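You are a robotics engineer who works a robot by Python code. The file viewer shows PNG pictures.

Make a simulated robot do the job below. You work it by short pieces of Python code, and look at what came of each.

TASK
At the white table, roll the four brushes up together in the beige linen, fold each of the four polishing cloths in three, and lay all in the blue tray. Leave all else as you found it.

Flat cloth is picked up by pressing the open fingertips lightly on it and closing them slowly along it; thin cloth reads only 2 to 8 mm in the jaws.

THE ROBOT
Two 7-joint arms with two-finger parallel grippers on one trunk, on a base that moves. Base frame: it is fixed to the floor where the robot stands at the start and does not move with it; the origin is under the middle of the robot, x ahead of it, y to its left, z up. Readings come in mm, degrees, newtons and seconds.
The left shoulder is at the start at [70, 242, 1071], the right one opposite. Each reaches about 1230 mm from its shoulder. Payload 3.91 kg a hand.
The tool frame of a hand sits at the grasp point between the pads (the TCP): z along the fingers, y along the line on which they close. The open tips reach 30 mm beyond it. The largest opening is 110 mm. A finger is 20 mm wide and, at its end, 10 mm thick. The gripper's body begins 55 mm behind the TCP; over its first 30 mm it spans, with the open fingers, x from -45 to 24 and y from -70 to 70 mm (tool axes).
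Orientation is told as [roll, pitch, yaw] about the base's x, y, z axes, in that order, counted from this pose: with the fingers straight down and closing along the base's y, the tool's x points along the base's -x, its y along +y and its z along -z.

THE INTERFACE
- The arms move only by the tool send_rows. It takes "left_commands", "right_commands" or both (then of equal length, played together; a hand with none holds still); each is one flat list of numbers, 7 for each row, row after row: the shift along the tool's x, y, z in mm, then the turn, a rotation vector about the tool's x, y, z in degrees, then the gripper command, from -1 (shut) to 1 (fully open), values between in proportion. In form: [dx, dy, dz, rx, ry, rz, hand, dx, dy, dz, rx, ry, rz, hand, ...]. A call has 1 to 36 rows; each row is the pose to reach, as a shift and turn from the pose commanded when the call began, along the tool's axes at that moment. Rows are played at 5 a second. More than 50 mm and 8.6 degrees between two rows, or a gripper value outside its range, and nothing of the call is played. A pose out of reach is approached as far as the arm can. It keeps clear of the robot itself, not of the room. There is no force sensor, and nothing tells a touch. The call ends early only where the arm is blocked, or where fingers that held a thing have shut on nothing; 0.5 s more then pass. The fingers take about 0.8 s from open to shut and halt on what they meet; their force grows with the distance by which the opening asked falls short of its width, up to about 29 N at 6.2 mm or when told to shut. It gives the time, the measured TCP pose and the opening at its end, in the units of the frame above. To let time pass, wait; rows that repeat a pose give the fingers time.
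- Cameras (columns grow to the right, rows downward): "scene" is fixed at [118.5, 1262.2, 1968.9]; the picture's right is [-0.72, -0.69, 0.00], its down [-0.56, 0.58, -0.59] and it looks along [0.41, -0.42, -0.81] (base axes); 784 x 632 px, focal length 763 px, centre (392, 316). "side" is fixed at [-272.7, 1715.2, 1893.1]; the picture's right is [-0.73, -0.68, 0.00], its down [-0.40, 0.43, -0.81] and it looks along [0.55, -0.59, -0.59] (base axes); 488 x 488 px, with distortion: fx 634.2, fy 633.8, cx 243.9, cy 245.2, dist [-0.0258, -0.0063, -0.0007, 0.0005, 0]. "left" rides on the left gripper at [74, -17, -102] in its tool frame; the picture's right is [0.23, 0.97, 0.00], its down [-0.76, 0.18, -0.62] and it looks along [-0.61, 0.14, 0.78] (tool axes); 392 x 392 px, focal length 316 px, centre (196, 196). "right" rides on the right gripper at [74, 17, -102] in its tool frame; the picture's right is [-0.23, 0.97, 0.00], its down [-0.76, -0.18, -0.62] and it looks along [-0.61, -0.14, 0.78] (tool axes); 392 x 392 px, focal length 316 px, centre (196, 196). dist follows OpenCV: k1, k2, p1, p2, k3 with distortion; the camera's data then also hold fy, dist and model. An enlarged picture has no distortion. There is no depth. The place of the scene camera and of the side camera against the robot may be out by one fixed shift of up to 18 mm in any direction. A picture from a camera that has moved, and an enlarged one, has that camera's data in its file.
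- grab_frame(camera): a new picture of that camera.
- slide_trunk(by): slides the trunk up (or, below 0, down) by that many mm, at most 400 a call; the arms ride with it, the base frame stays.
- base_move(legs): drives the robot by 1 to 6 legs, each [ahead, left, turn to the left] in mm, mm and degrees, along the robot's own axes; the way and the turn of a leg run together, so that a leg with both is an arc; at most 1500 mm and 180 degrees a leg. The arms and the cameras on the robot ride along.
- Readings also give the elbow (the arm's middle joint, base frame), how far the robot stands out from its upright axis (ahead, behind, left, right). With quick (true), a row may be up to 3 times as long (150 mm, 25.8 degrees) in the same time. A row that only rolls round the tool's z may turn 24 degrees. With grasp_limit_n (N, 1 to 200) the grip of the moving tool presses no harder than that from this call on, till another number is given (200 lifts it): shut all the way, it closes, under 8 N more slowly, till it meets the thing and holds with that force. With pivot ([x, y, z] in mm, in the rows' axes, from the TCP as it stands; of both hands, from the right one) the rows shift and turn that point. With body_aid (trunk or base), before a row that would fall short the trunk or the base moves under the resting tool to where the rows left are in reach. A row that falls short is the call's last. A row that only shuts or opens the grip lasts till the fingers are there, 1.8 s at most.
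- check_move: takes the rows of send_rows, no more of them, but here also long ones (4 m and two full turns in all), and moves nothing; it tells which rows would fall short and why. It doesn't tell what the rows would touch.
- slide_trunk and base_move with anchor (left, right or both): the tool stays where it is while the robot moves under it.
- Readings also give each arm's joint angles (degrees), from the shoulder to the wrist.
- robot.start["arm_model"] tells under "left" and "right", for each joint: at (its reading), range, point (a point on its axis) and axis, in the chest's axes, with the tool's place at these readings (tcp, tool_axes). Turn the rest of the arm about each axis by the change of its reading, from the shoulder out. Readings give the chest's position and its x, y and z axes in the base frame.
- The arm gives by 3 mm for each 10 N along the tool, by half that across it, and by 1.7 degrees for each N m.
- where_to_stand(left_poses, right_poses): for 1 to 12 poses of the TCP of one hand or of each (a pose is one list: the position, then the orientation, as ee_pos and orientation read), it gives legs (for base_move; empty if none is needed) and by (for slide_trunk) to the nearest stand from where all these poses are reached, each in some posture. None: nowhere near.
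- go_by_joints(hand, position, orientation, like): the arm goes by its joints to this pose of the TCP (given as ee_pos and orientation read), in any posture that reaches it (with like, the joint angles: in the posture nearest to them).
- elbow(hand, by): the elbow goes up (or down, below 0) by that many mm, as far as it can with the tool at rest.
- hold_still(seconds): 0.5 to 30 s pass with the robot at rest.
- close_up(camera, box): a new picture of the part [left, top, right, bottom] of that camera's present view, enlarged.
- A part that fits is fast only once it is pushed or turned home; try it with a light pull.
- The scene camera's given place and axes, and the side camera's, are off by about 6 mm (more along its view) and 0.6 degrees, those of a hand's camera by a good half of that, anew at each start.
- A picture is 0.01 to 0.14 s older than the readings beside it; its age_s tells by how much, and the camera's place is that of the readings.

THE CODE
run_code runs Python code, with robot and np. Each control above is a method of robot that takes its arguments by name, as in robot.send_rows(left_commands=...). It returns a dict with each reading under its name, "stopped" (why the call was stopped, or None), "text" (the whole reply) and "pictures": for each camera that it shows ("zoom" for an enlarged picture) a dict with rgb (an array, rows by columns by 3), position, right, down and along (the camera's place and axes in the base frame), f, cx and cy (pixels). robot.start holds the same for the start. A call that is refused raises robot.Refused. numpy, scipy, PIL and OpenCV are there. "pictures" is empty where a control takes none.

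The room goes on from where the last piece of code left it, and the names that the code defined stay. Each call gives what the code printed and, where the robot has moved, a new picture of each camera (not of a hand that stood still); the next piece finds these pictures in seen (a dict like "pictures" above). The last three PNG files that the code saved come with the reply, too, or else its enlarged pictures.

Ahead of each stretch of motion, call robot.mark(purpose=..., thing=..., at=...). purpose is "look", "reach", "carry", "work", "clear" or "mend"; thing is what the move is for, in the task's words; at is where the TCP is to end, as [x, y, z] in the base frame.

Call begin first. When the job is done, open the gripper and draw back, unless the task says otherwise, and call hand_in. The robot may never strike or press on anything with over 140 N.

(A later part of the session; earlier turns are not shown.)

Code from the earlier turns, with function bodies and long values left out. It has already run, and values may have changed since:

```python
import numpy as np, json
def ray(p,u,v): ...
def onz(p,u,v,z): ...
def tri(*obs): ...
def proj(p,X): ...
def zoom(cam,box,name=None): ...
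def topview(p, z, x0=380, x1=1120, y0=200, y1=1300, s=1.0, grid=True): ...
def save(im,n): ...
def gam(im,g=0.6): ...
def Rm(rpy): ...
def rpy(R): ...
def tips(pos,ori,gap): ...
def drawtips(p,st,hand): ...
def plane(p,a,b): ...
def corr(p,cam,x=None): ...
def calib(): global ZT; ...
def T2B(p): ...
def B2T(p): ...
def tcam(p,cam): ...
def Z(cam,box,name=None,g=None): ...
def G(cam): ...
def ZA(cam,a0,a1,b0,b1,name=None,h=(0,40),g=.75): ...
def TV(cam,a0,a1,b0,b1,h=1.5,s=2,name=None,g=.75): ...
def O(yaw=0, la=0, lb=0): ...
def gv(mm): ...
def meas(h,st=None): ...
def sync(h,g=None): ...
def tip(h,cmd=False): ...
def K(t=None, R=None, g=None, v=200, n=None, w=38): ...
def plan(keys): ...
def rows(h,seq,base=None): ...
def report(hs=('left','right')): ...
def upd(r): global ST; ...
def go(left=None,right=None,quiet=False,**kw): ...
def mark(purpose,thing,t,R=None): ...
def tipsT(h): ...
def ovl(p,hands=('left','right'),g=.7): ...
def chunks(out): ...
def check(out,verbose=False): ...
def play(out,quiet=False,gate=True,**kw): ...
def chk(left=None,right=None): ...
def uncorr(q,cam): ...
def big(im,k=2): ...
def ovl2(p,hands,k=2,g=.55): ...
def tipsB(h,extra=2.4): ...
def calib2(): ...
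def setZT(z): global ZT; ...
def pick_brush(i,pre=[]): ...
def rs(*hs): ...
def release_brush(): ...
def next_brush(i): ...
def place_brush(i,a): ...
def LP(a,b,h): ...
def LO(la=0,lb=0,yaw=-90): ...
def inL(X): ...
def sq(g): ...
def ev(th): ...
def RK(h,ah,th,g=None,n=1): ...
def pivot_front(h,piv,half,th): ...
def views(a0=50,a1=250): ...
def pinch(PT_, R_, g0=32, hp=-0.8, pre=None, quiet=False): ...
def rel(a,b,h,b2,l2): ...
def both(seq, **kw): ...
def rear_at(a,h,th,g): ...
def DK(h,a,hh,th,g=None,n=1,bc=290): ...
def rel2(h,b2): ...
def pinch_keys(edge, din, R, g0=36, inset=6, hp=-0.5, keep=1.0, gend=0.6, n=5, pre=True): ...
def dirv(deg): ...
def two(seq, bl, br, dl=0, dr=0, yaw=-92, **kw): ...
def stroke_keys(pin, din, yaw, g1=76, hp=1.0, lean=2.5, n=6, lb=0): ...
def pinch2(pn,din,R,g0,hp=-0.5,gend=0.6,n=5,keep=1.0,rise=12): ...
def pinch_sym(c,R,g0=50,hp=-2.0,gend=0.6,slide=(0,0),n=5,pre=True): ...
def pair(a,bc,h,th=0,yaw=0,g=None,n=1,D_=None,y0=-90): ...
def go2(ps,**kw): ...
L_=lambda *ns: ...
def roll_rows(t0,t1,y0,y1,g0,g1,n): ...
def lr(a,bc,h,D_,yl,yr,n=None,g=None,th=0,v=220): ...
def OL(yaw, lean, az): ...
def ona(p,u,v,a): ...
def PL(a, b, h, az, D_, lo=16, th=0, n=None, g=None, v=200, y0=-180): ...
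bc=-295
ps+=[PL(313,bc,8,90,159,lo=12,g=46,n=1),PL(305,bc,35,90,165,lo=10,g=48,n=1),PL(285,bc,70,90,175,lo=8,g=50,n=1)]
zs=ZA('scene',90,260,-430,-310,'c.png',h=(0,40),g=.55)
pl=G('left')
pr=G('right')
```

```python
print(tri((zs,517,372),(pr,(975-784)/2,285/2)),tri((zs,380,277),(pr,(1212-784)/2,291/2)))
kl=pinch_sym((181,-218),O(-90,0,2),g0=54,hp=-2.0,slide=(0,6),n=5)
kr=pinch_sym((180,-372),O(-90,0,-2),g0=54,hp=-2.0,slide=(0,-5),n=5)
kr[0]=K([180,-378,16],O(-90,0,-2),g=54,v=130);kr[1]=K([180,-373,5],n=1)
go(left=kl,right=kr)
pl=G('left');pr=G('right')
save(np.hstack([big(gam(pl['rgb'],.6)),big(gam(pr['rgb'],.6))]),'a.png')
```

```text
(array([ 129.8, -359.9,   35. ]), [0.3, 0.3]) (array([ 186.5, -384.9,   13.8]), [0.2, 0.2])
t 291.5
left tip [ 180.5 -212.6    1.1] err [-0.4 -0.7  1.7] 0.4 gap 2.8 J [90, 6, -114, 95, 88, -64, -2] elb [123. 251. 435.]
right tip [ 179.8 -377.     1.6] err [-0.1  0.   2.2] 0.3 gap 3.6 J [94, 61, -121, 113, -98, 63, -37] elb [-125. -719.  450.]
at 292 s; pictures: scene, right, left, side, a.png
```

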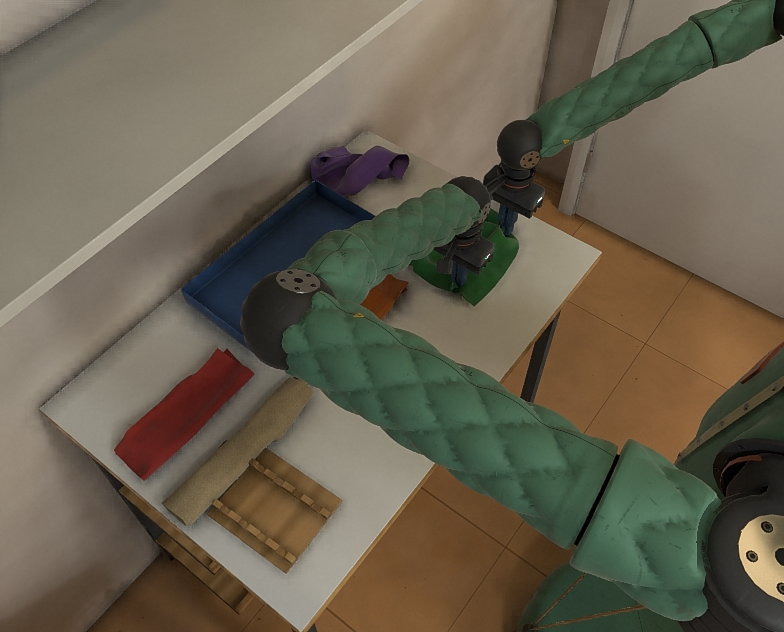

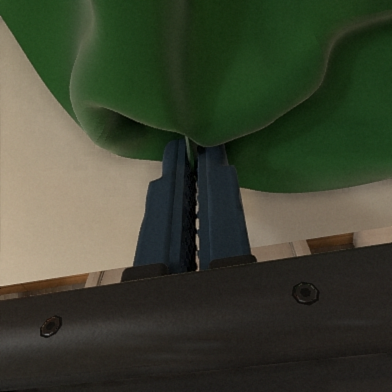

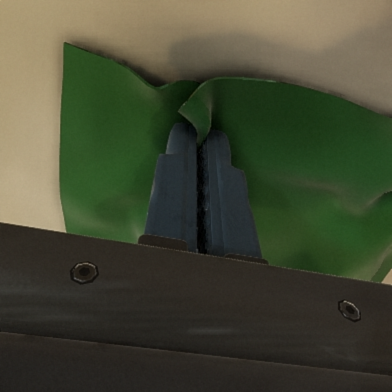

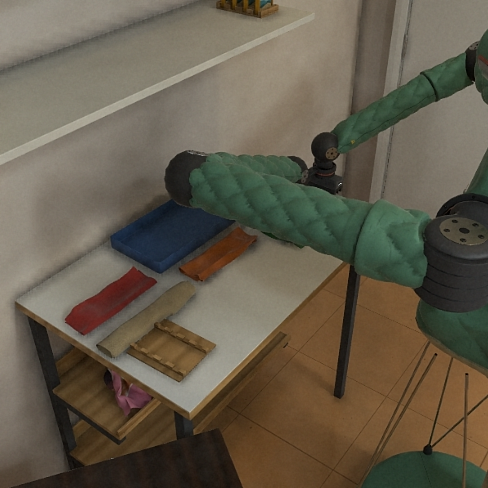

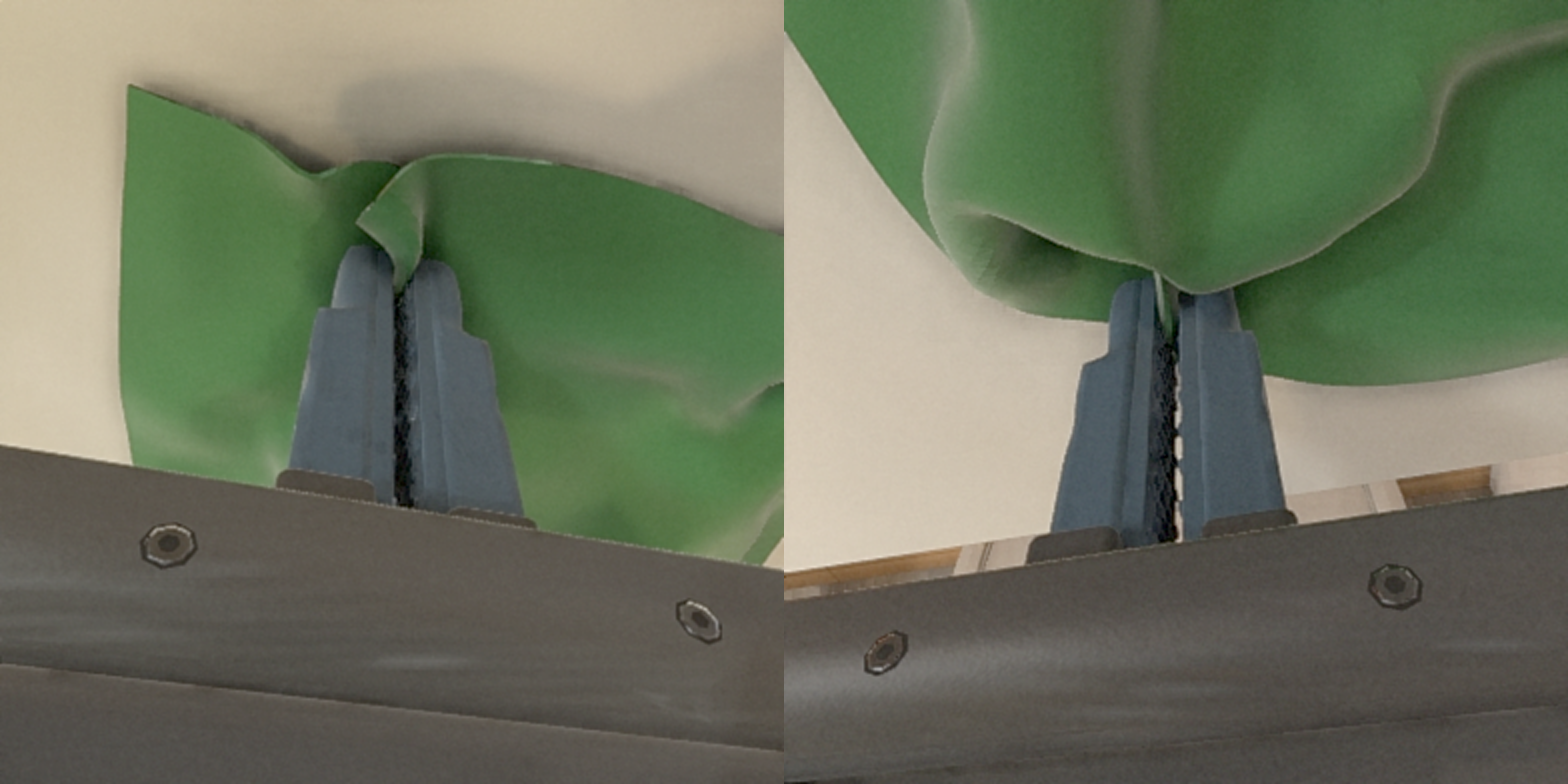

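```python
mark('work','green polishing cloth',[135,86,196],O(-90))
go2([pair(180,-295,14,n=2,D_=166),pair(182,-293,55,n=2,D_=176),pair(180,-285,120,n=2,D_=188),pair(170,-262,175,n=2,D_=194),pair(155,-200,196,n=2,D_=196),pair(140,-80,198,n=3,D_=196),pair(136,-30,198,n=2,D_=196),pair(135,-12,198,n=2,D_=196),pair(135,-12,198,n=1,D_=196)])
pl=G('left');pr=G('right')
save(np.hstack([big(gam(pl['rgb'],.6)),big(gam(pr['rgb'],.6))]),'a.png')
zs=ZA('scene',100,170,-150,130,'c.png',h=(0,210),g=.6)
```

```text
t 296.1
left tip [135.1  86.1 198.4] err [0.3 0.  0.4] 0.4 gap 2.8 J [107, 41, -112, 123, 95, -74, -11] elb [ -2. 552. 556.]
right tip [ 134.9 -110.   199. ] err [ 0.1 -0.   1. ] 0.4 gap 3.6 J [106, 40, -111, 123, -85, 74, -9] elb [   9. -580.  556.]
at 296 s; pictures: scene, right, left, side, a.png, c.png
```

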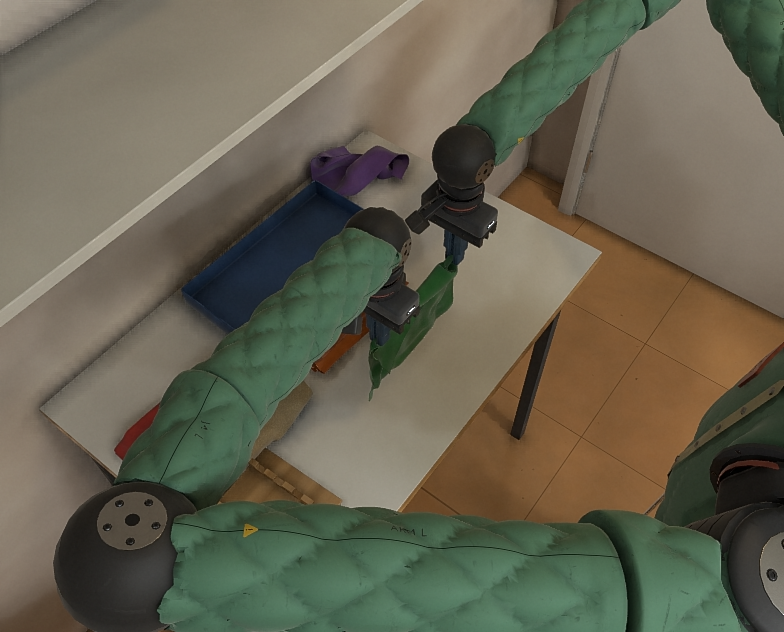

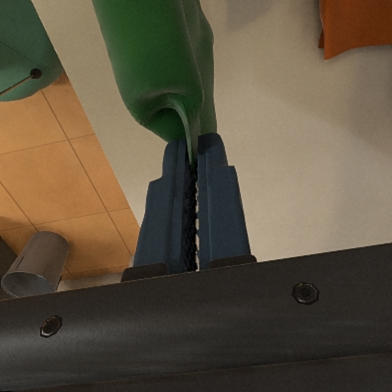

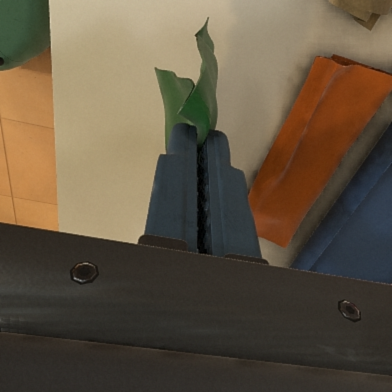

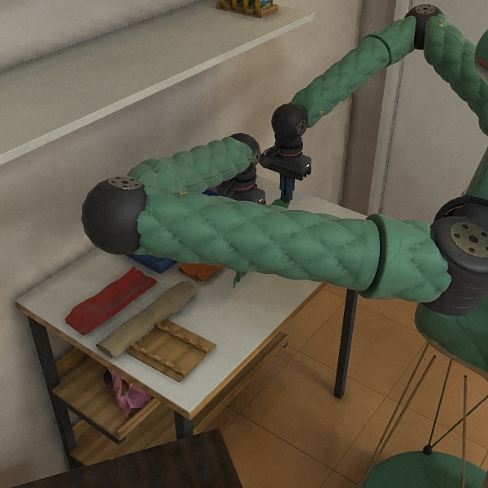

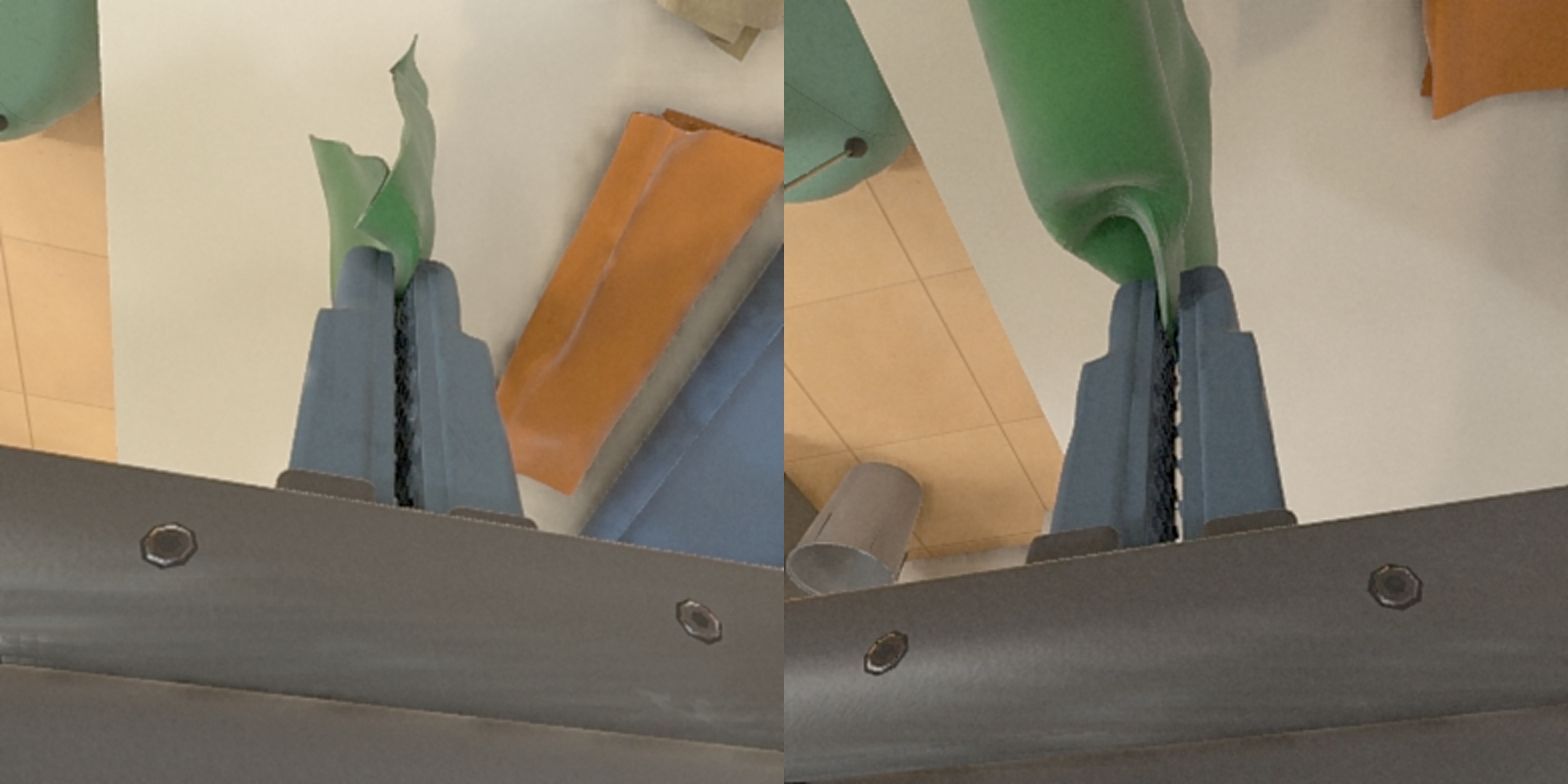

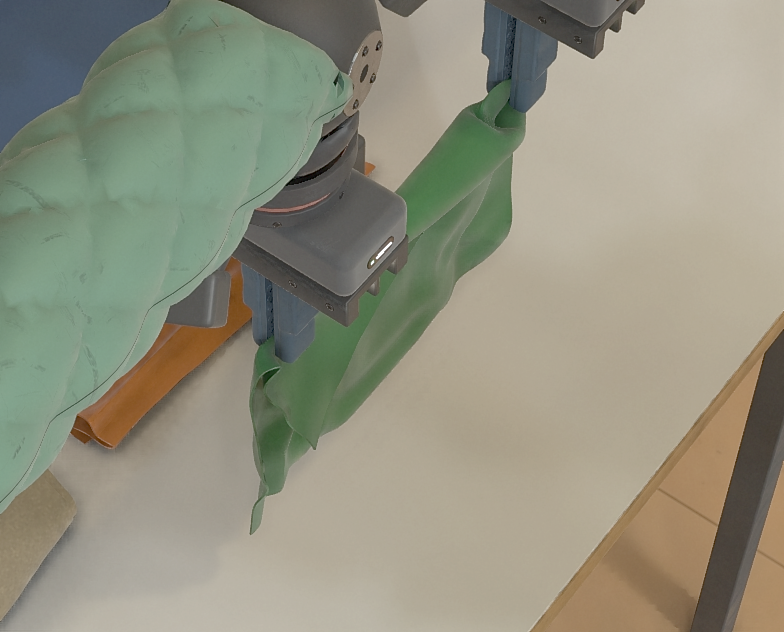

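```python
z1=ZA('scene',110,150,-135,-40,'a.png',h=(130,215),g=.55)
z2=Z('right',[90,40,260,210],None);save(big(gam(z2['rgb'],.55)),'b.png')
z3=ZA('side',110,150,-135,-40,None,h=(130,215));save(big(gam(z3['rgb'],.55)),'c.png')
```

```text
at 296 s; pictures: a.png, b.png, c.png
```

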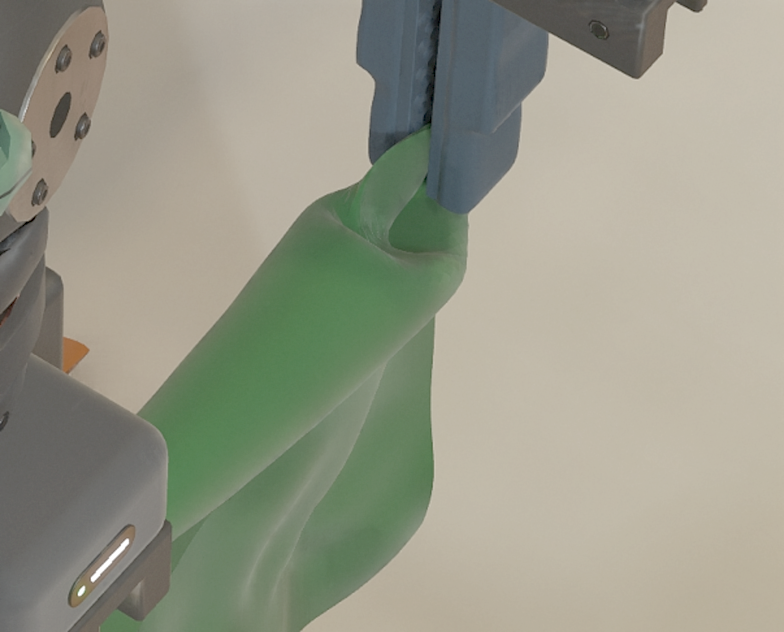

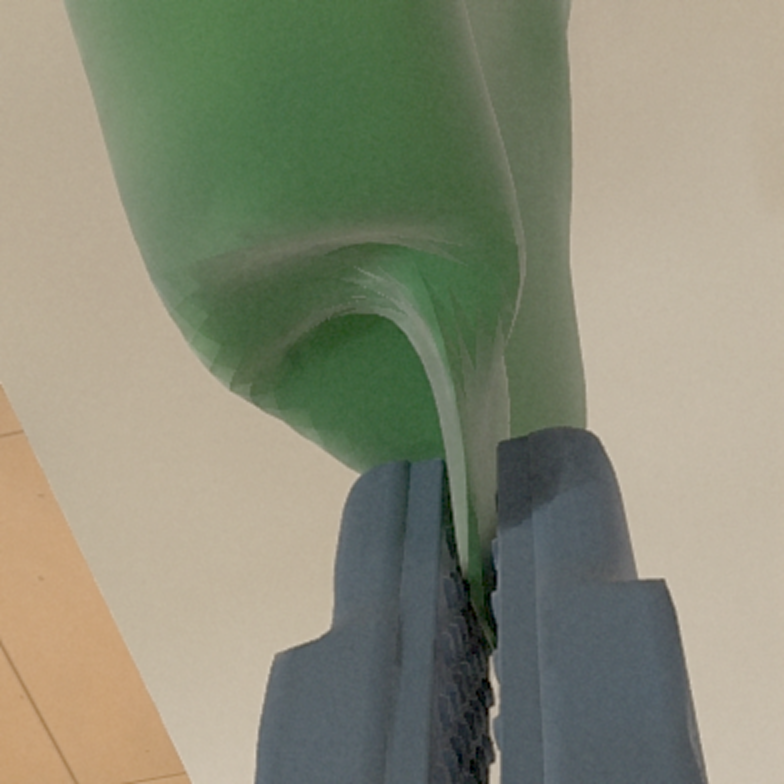

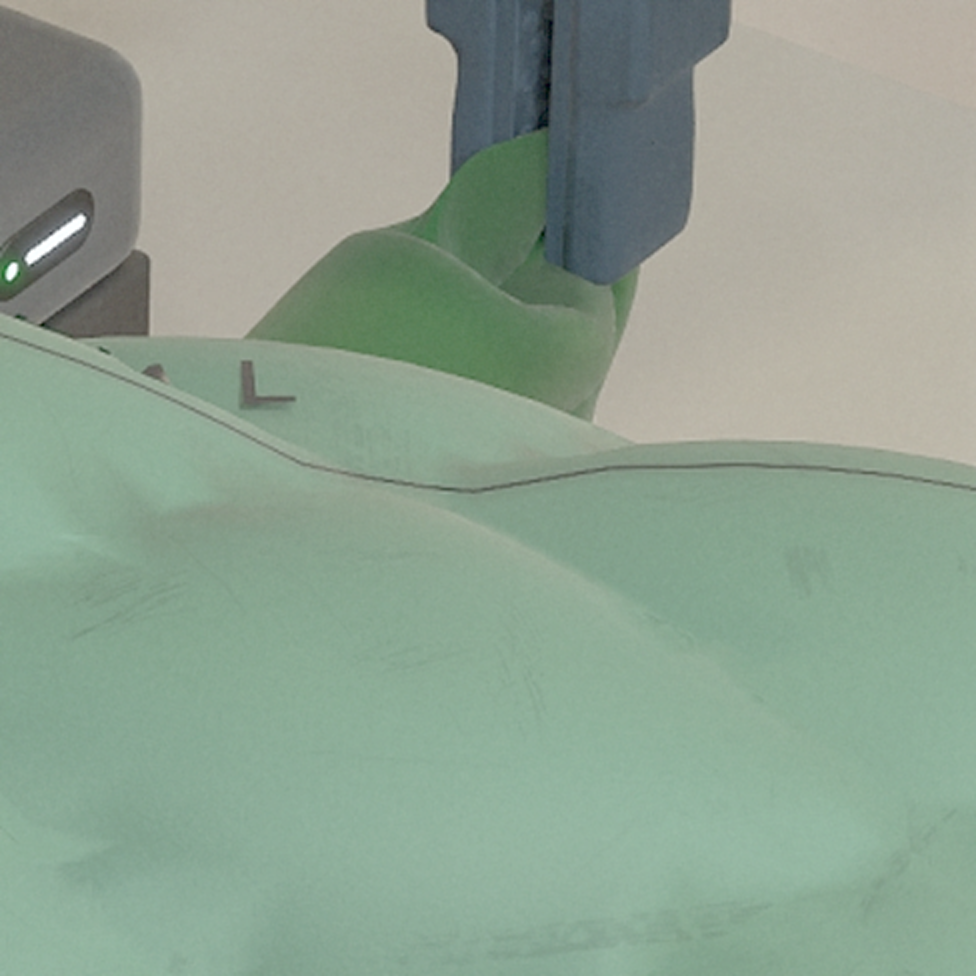

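```python
mark('work','green polishing cloth',[135,-130,198],O(-90))
go(right=[K([135,-131,198],n=3),K(n=1)])
pl=G('left');pr=G('right')
save(np.hstack([big(gam(pl['rgb'],.6)),big(gam(pr['rgb'],.6))]),'a.png')
zs=ZA('scene',100,170,-150,130,'c.png',h=(0,210),g=.6);report()
```

```text
t 297.0
right tip [ 134.8 -130.   198.3] err [-0.1  0.8  0.3] 0.6 gap 3.6 J [106, 42, -111, 124, -86, 74, -11] elb [  -4. -599.  550.]
left tip [135.   84.3 198.7] err [ 0.2 -1.7  0.7] 0.3 gap 2.8 J [107, 41, -112, 123, 95, -74, -11] elb [ -2. 551. 556.]
right tip [ 134.8 -130.   198.3] err [-0.1  0.8  0.3] 0.6 gap 3.6 J [106, 42, -111, 124, -86, 74, -11] elb [  -4. -599.  550.]
at 298 s; pictures: scene, right, side, a.png, c.png
```

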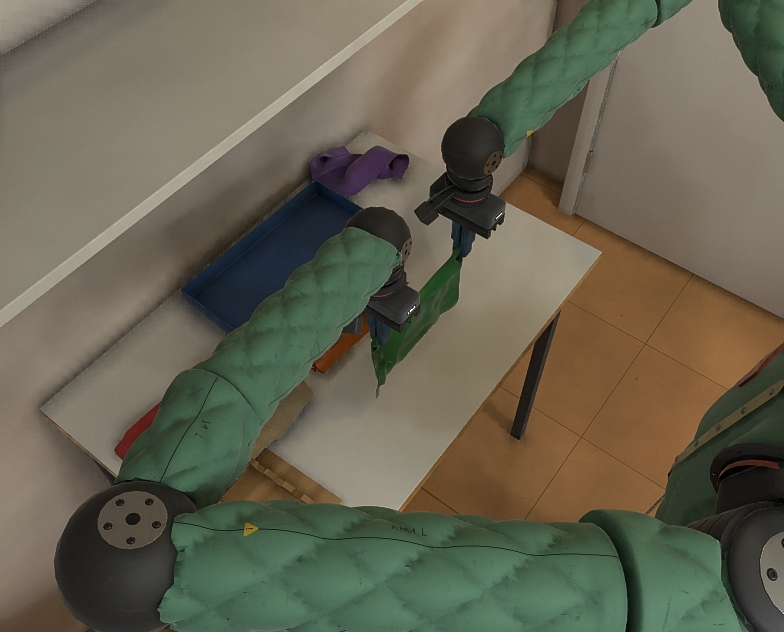

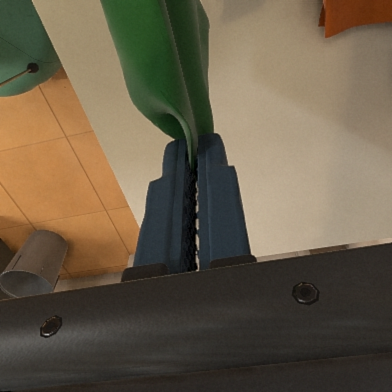

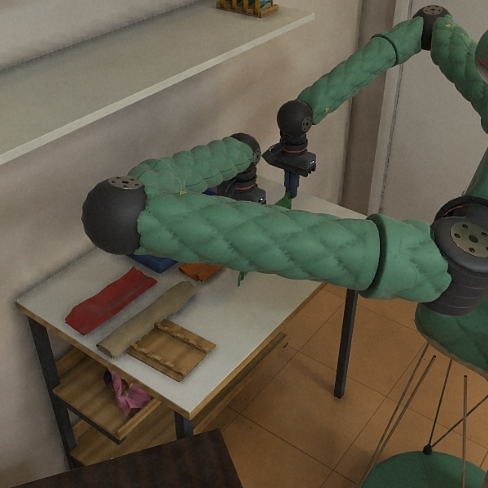

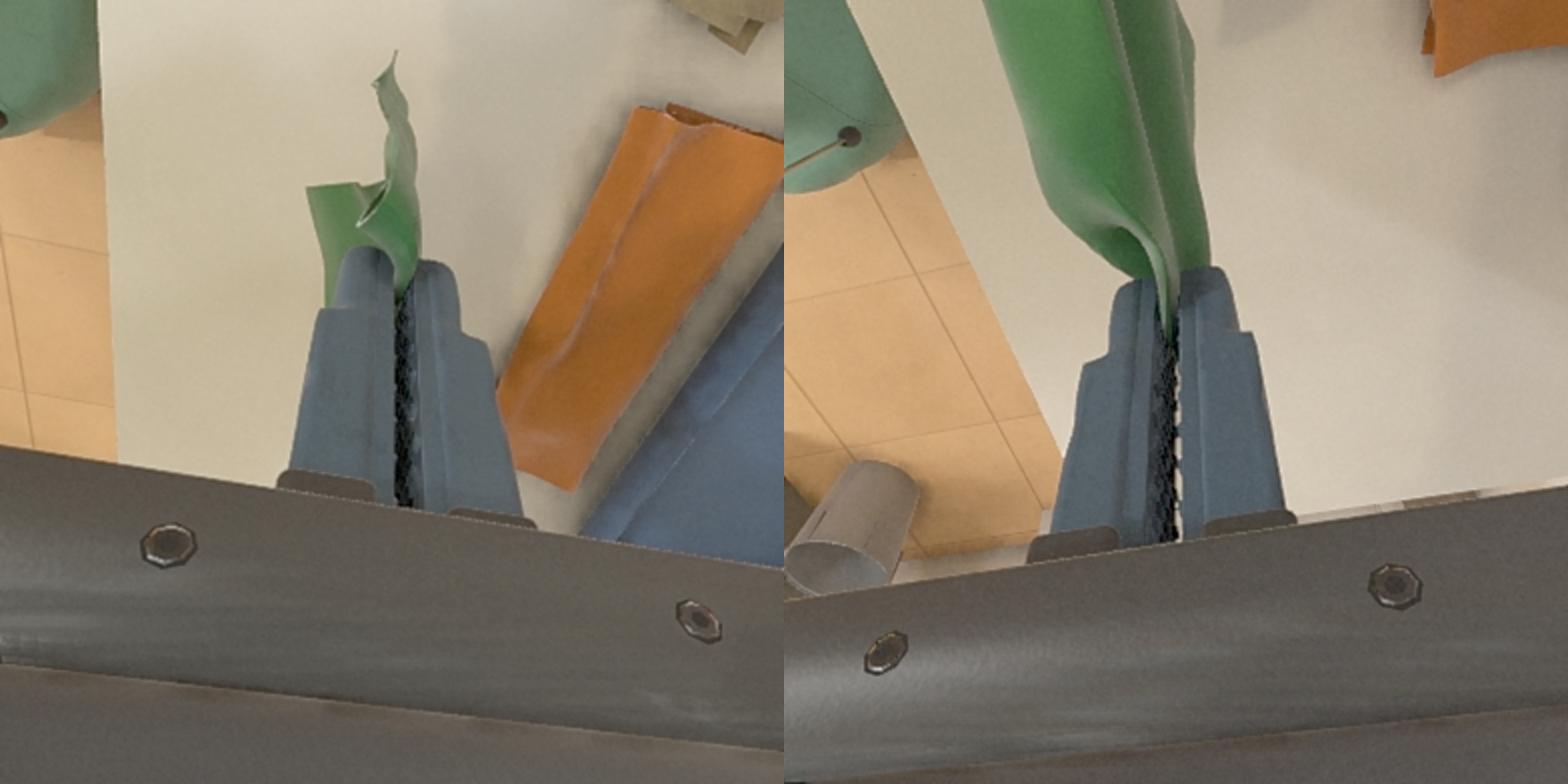

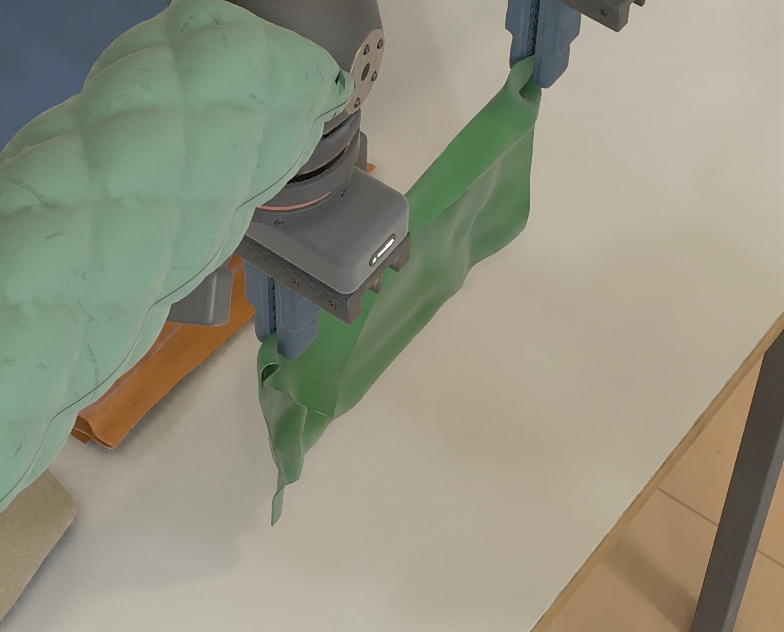

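```python
print('BL',tri((zs,272,525),(pl,397/2,50/2)),'BR',ona(zs,527,225,135),ona(zs,527,225,145))
mark('mend','green polishing cloth',[92,85,8],O(-90,20))
bc=-22;D=213
go2([pair(a,bc,h,th,n=n) for a,h,th,n in [(190,192,0,2),(228,180,0,2),(236,165,0,1),(232,150,2,1),(215,136,5,1),(190,120,8,1),(158,98,12,1),(126,77,16,1),(108,55,20,1),(98,30,22,1),(92,9,22,1)]])
pl=G('left');pr=G('right')
save(np.hstack([big(gam(pl['rgb'],.6)),big(gam(pr['rgb'],.6))]),'a.png')
zs=ZA('scene',40,260,-170,130,'c.png',h=(0,30),g=.6)
```

```text
BL (array([130.4, 107.8,  53.4]), [0.3, 0.3]) BR [ 135. -137.   54.] [ 145. -155.   27.]
t 301.1
left tip [91.7 84.2 10.6] err [-0.4 -0.3  1.6] 0.2 gap 2.8 J [91, 37, -117, 113, 102, -72, -20] elb [ 35. 520. 434.]
right tip [  90.6 -128.5   10.8] err [-1.4  0.   1.8] 0.2 gap 3.6 J [91, 38, -117, 113, -78, 72, -20] elb [  35. -564.  434.]
at 301 s; pictures: scene, right, left, side, a.png, c.png
```

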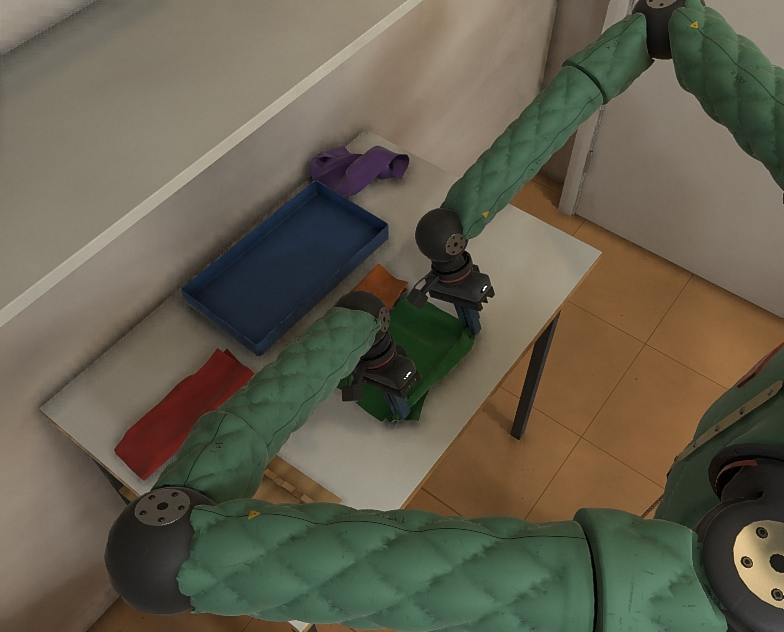

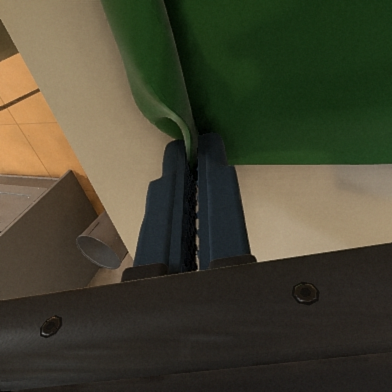

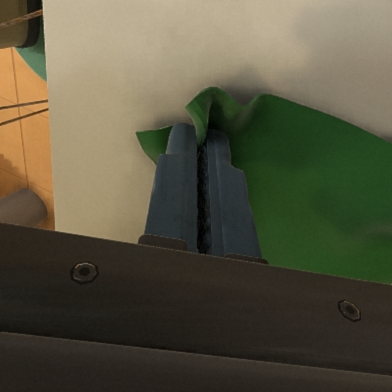

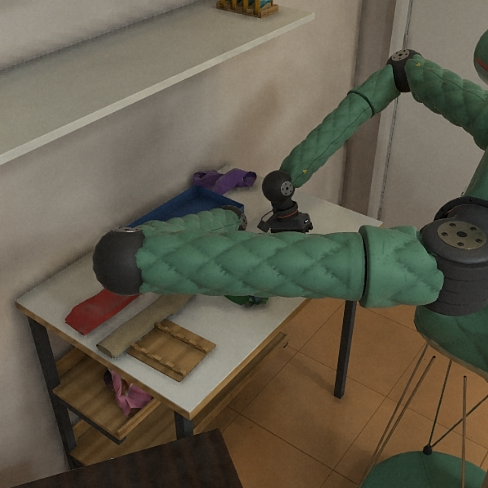

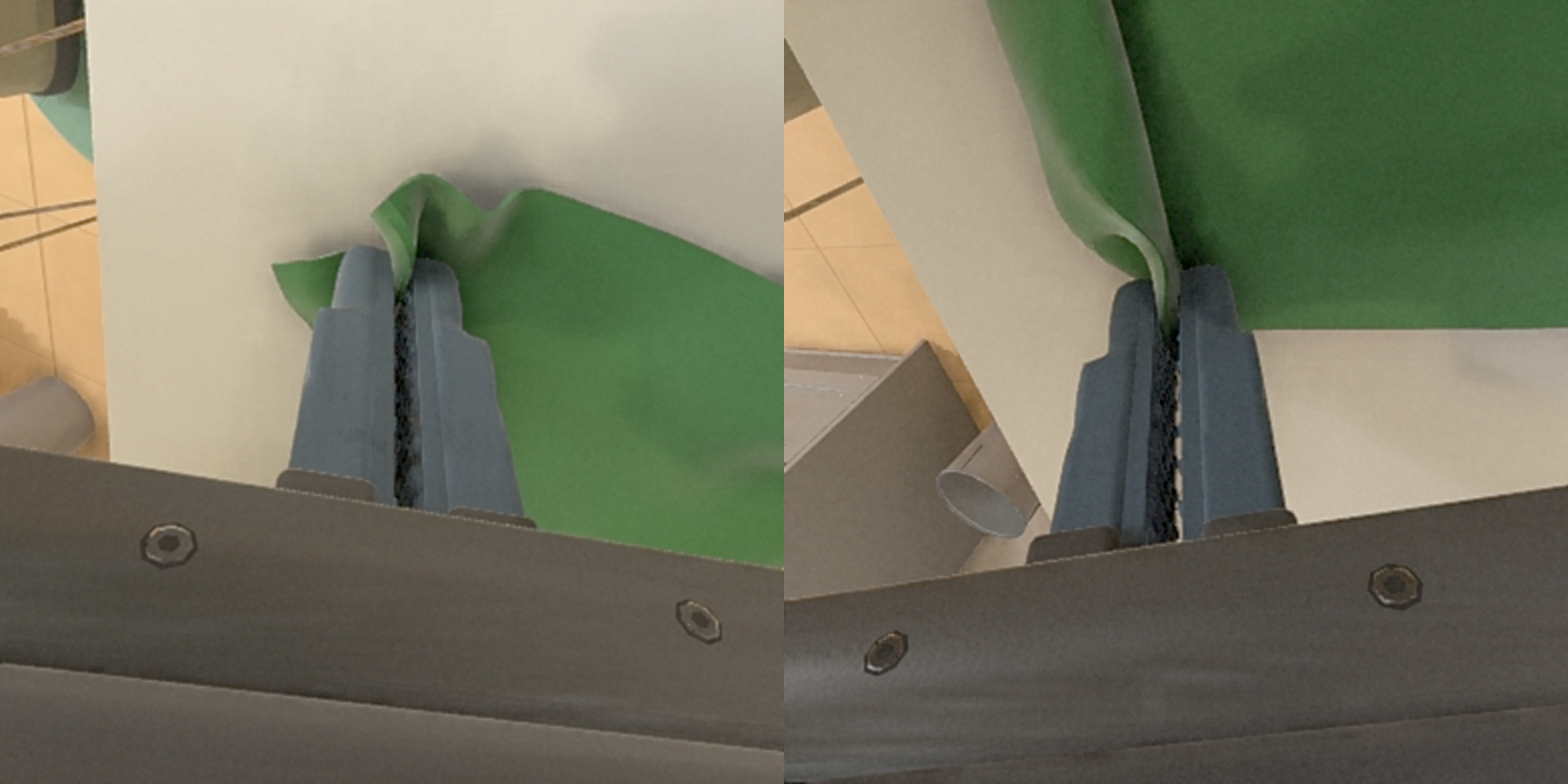

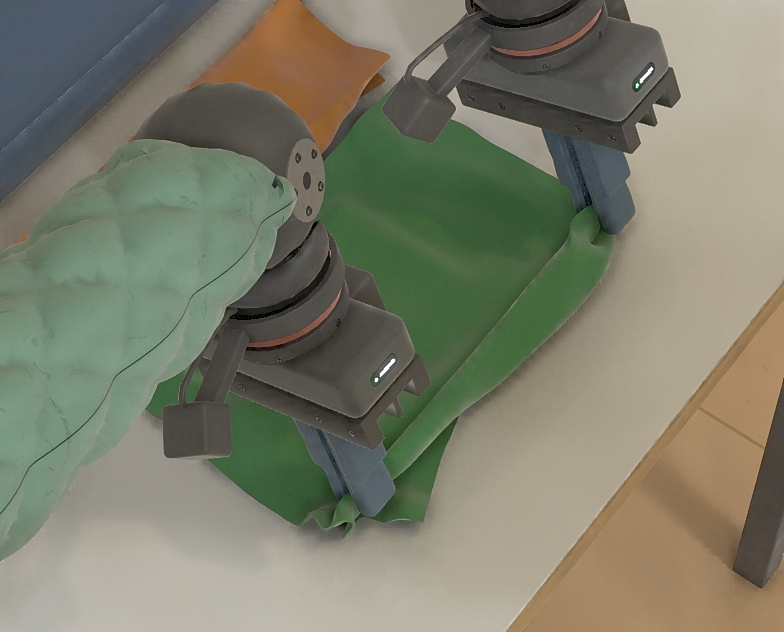

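```python
mark('mend','green polishing cloth',[158,80,38],O(-90))
go2([pair(90,bc,11,22,g=10),pair(88,bc,14,20,g=22),pair(96,bc,32,16,g=32),pair(128,bc,44,8,g=44,D_=205),pair(157,bc+3,40,0,g=54,D_=198)])
pl=G('left');pr=G('right')
save(np.hstack([big(gam(pl['rgb'],.6)),big(gam(pr['rgb'],.6))]),'a.png')
save(np.hstack([gam(topview(pl,2,30,280,-170,140,2.4),.6),gam(topview(pr,2,30,280,-170,140,2.4),.6)]),'b.png')
zs=TV('scene',30,280,-170,140,h=2,s=2.6,name='c.png',g=.6)
```

```text
t 302.6
left tip [157.1  79.8  40.6] err [ 0.2 -0.3  0.6] 0.3 gap 53.8 J [96, 37, -118, 117, 83, -66, -10] elb [ 34. 520. 476.]
right tip [ 157.2 -118.5   41.2] err [ 0.3 -0.6  1.2] 0.4 gap 53.8 J [96, 37, -117, 117, -97, 66, -10] elb [  34. -564.  470.]
at 303 s; pictures: scene, right, left, side, a.png, b.png, c.png
```

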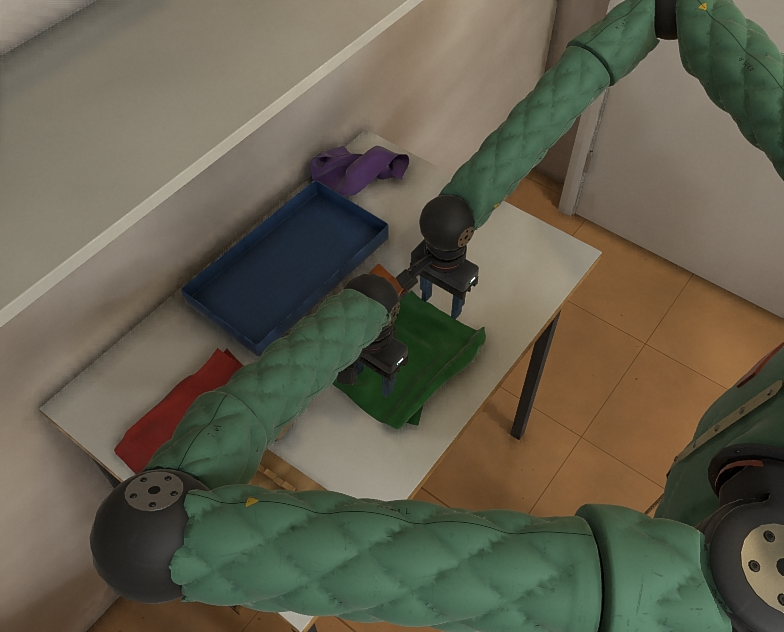

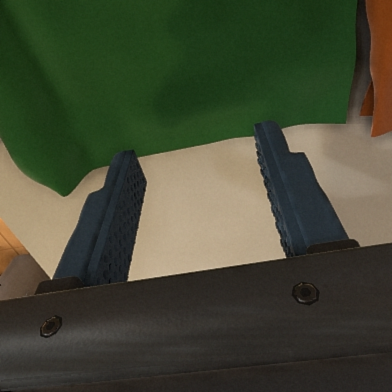

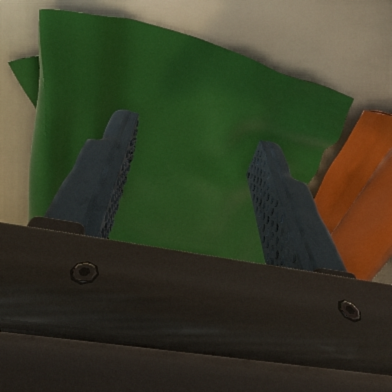

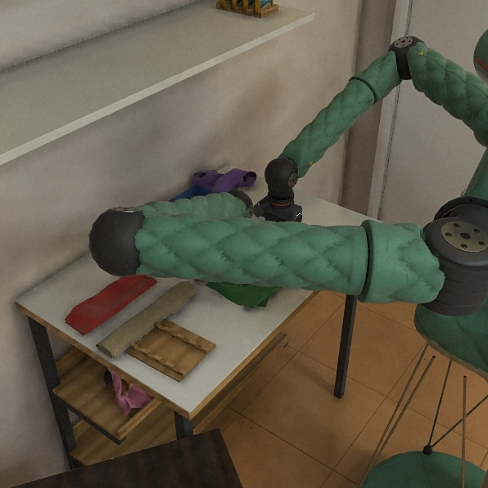

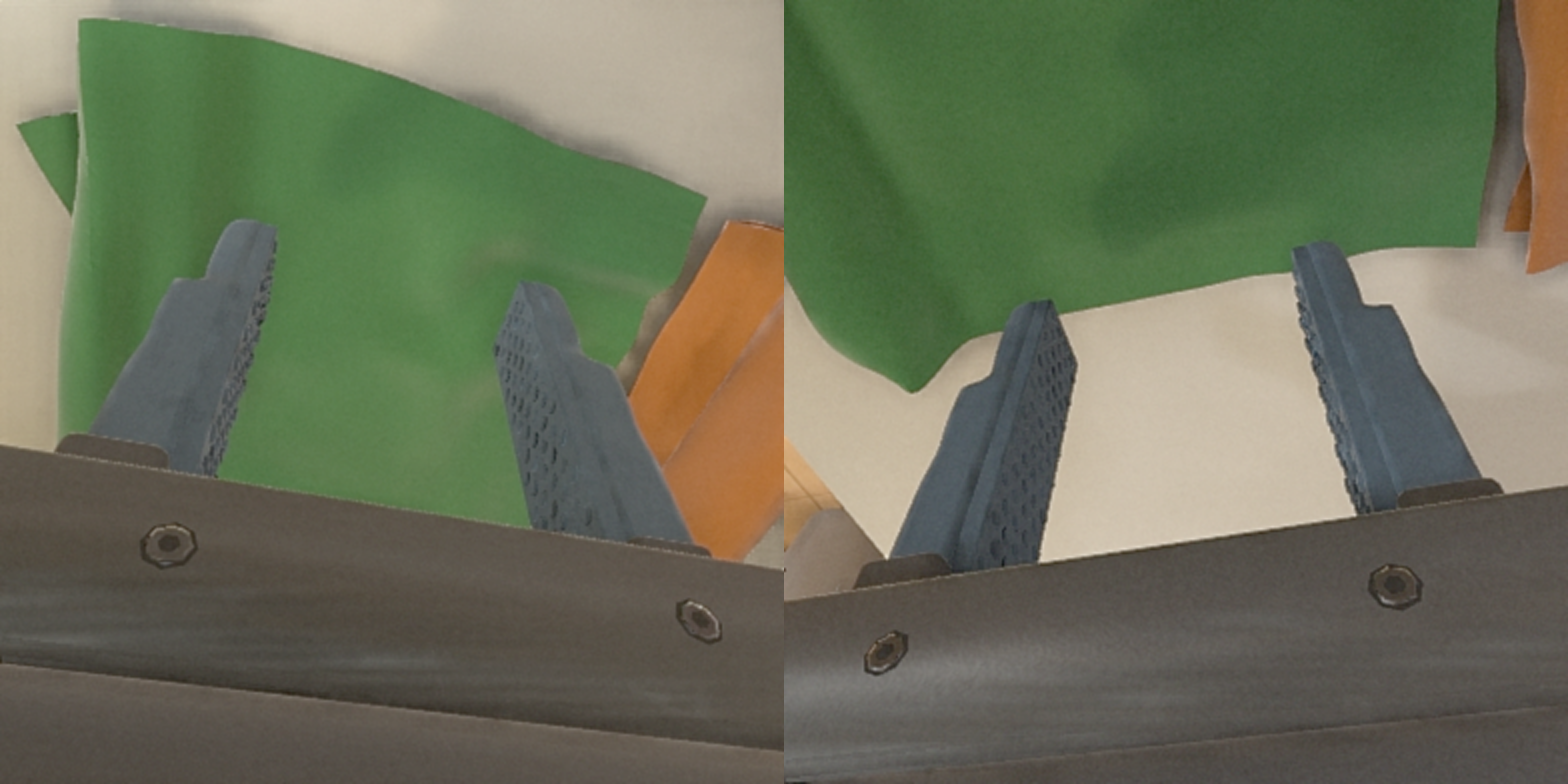

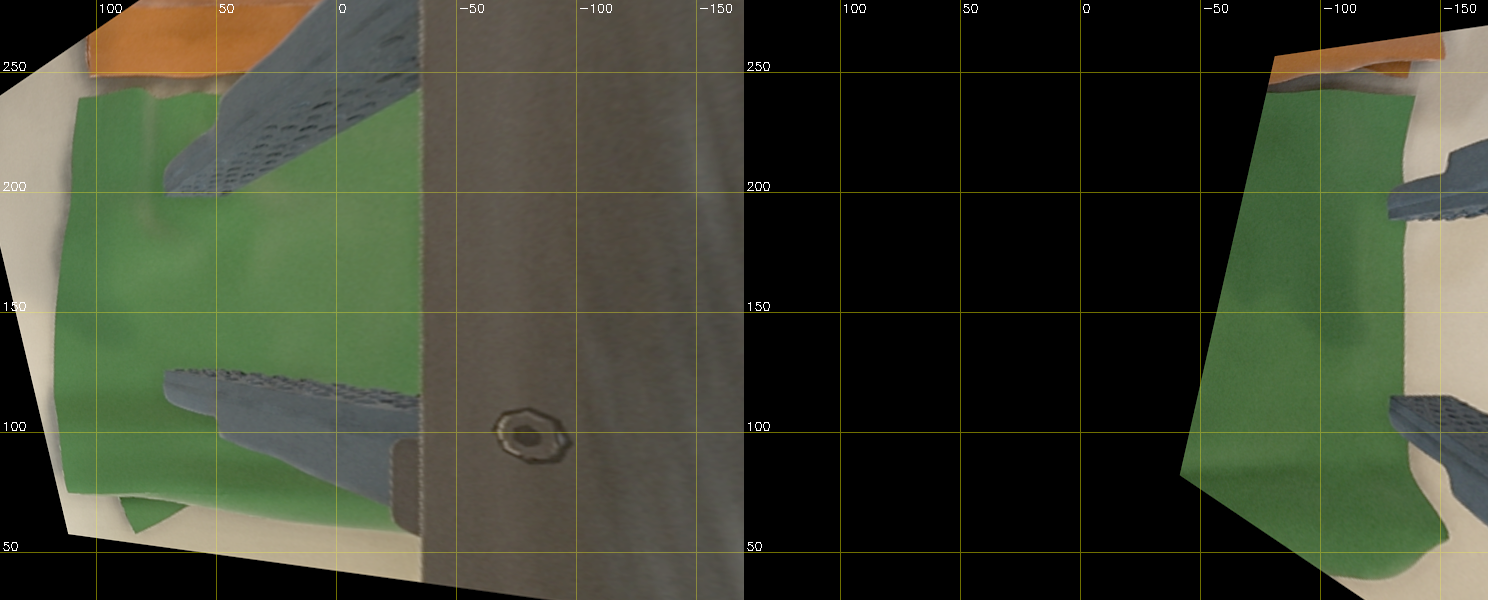

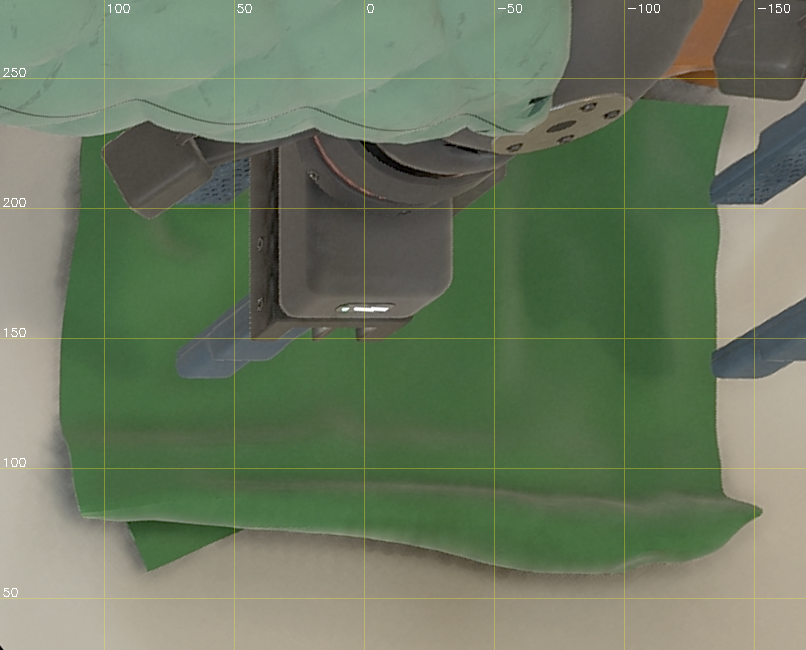

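```python
kl=pinch_sym((159,84),O(-90),g0=53,hp=-2.0,slide=(0,-6),n=5)
kr=pinch_sym((159,-110),O(-90),g0=53,hp=-2.0,slide=(0,-6),n=5)
go(left=kl,right=kr)
pl=G('left');pr=G('right')
save(np.hstack([big(gam(pl['rgb'],.6)),big(gam(pr['rgb'],.6))]),'a.png')
```

```text
t 305.3
left tip [158.7  78.    0.9] err [-0.2  0.   1.5] 0.5 gap 2.8 J [93, 36, -120, 115, 80, -64, -10] elb [ 41. 511. 454.]
right tip [ 158.1 -116.4    1.4] err [-0.9 -0.5  2. ] 0.3 gap 7.8 J [93, 36, -119, 115, -101, 64, -9] elb [  42. -553.  450.]
at 306 s; pictures: scene, right, left, side, a.png
```

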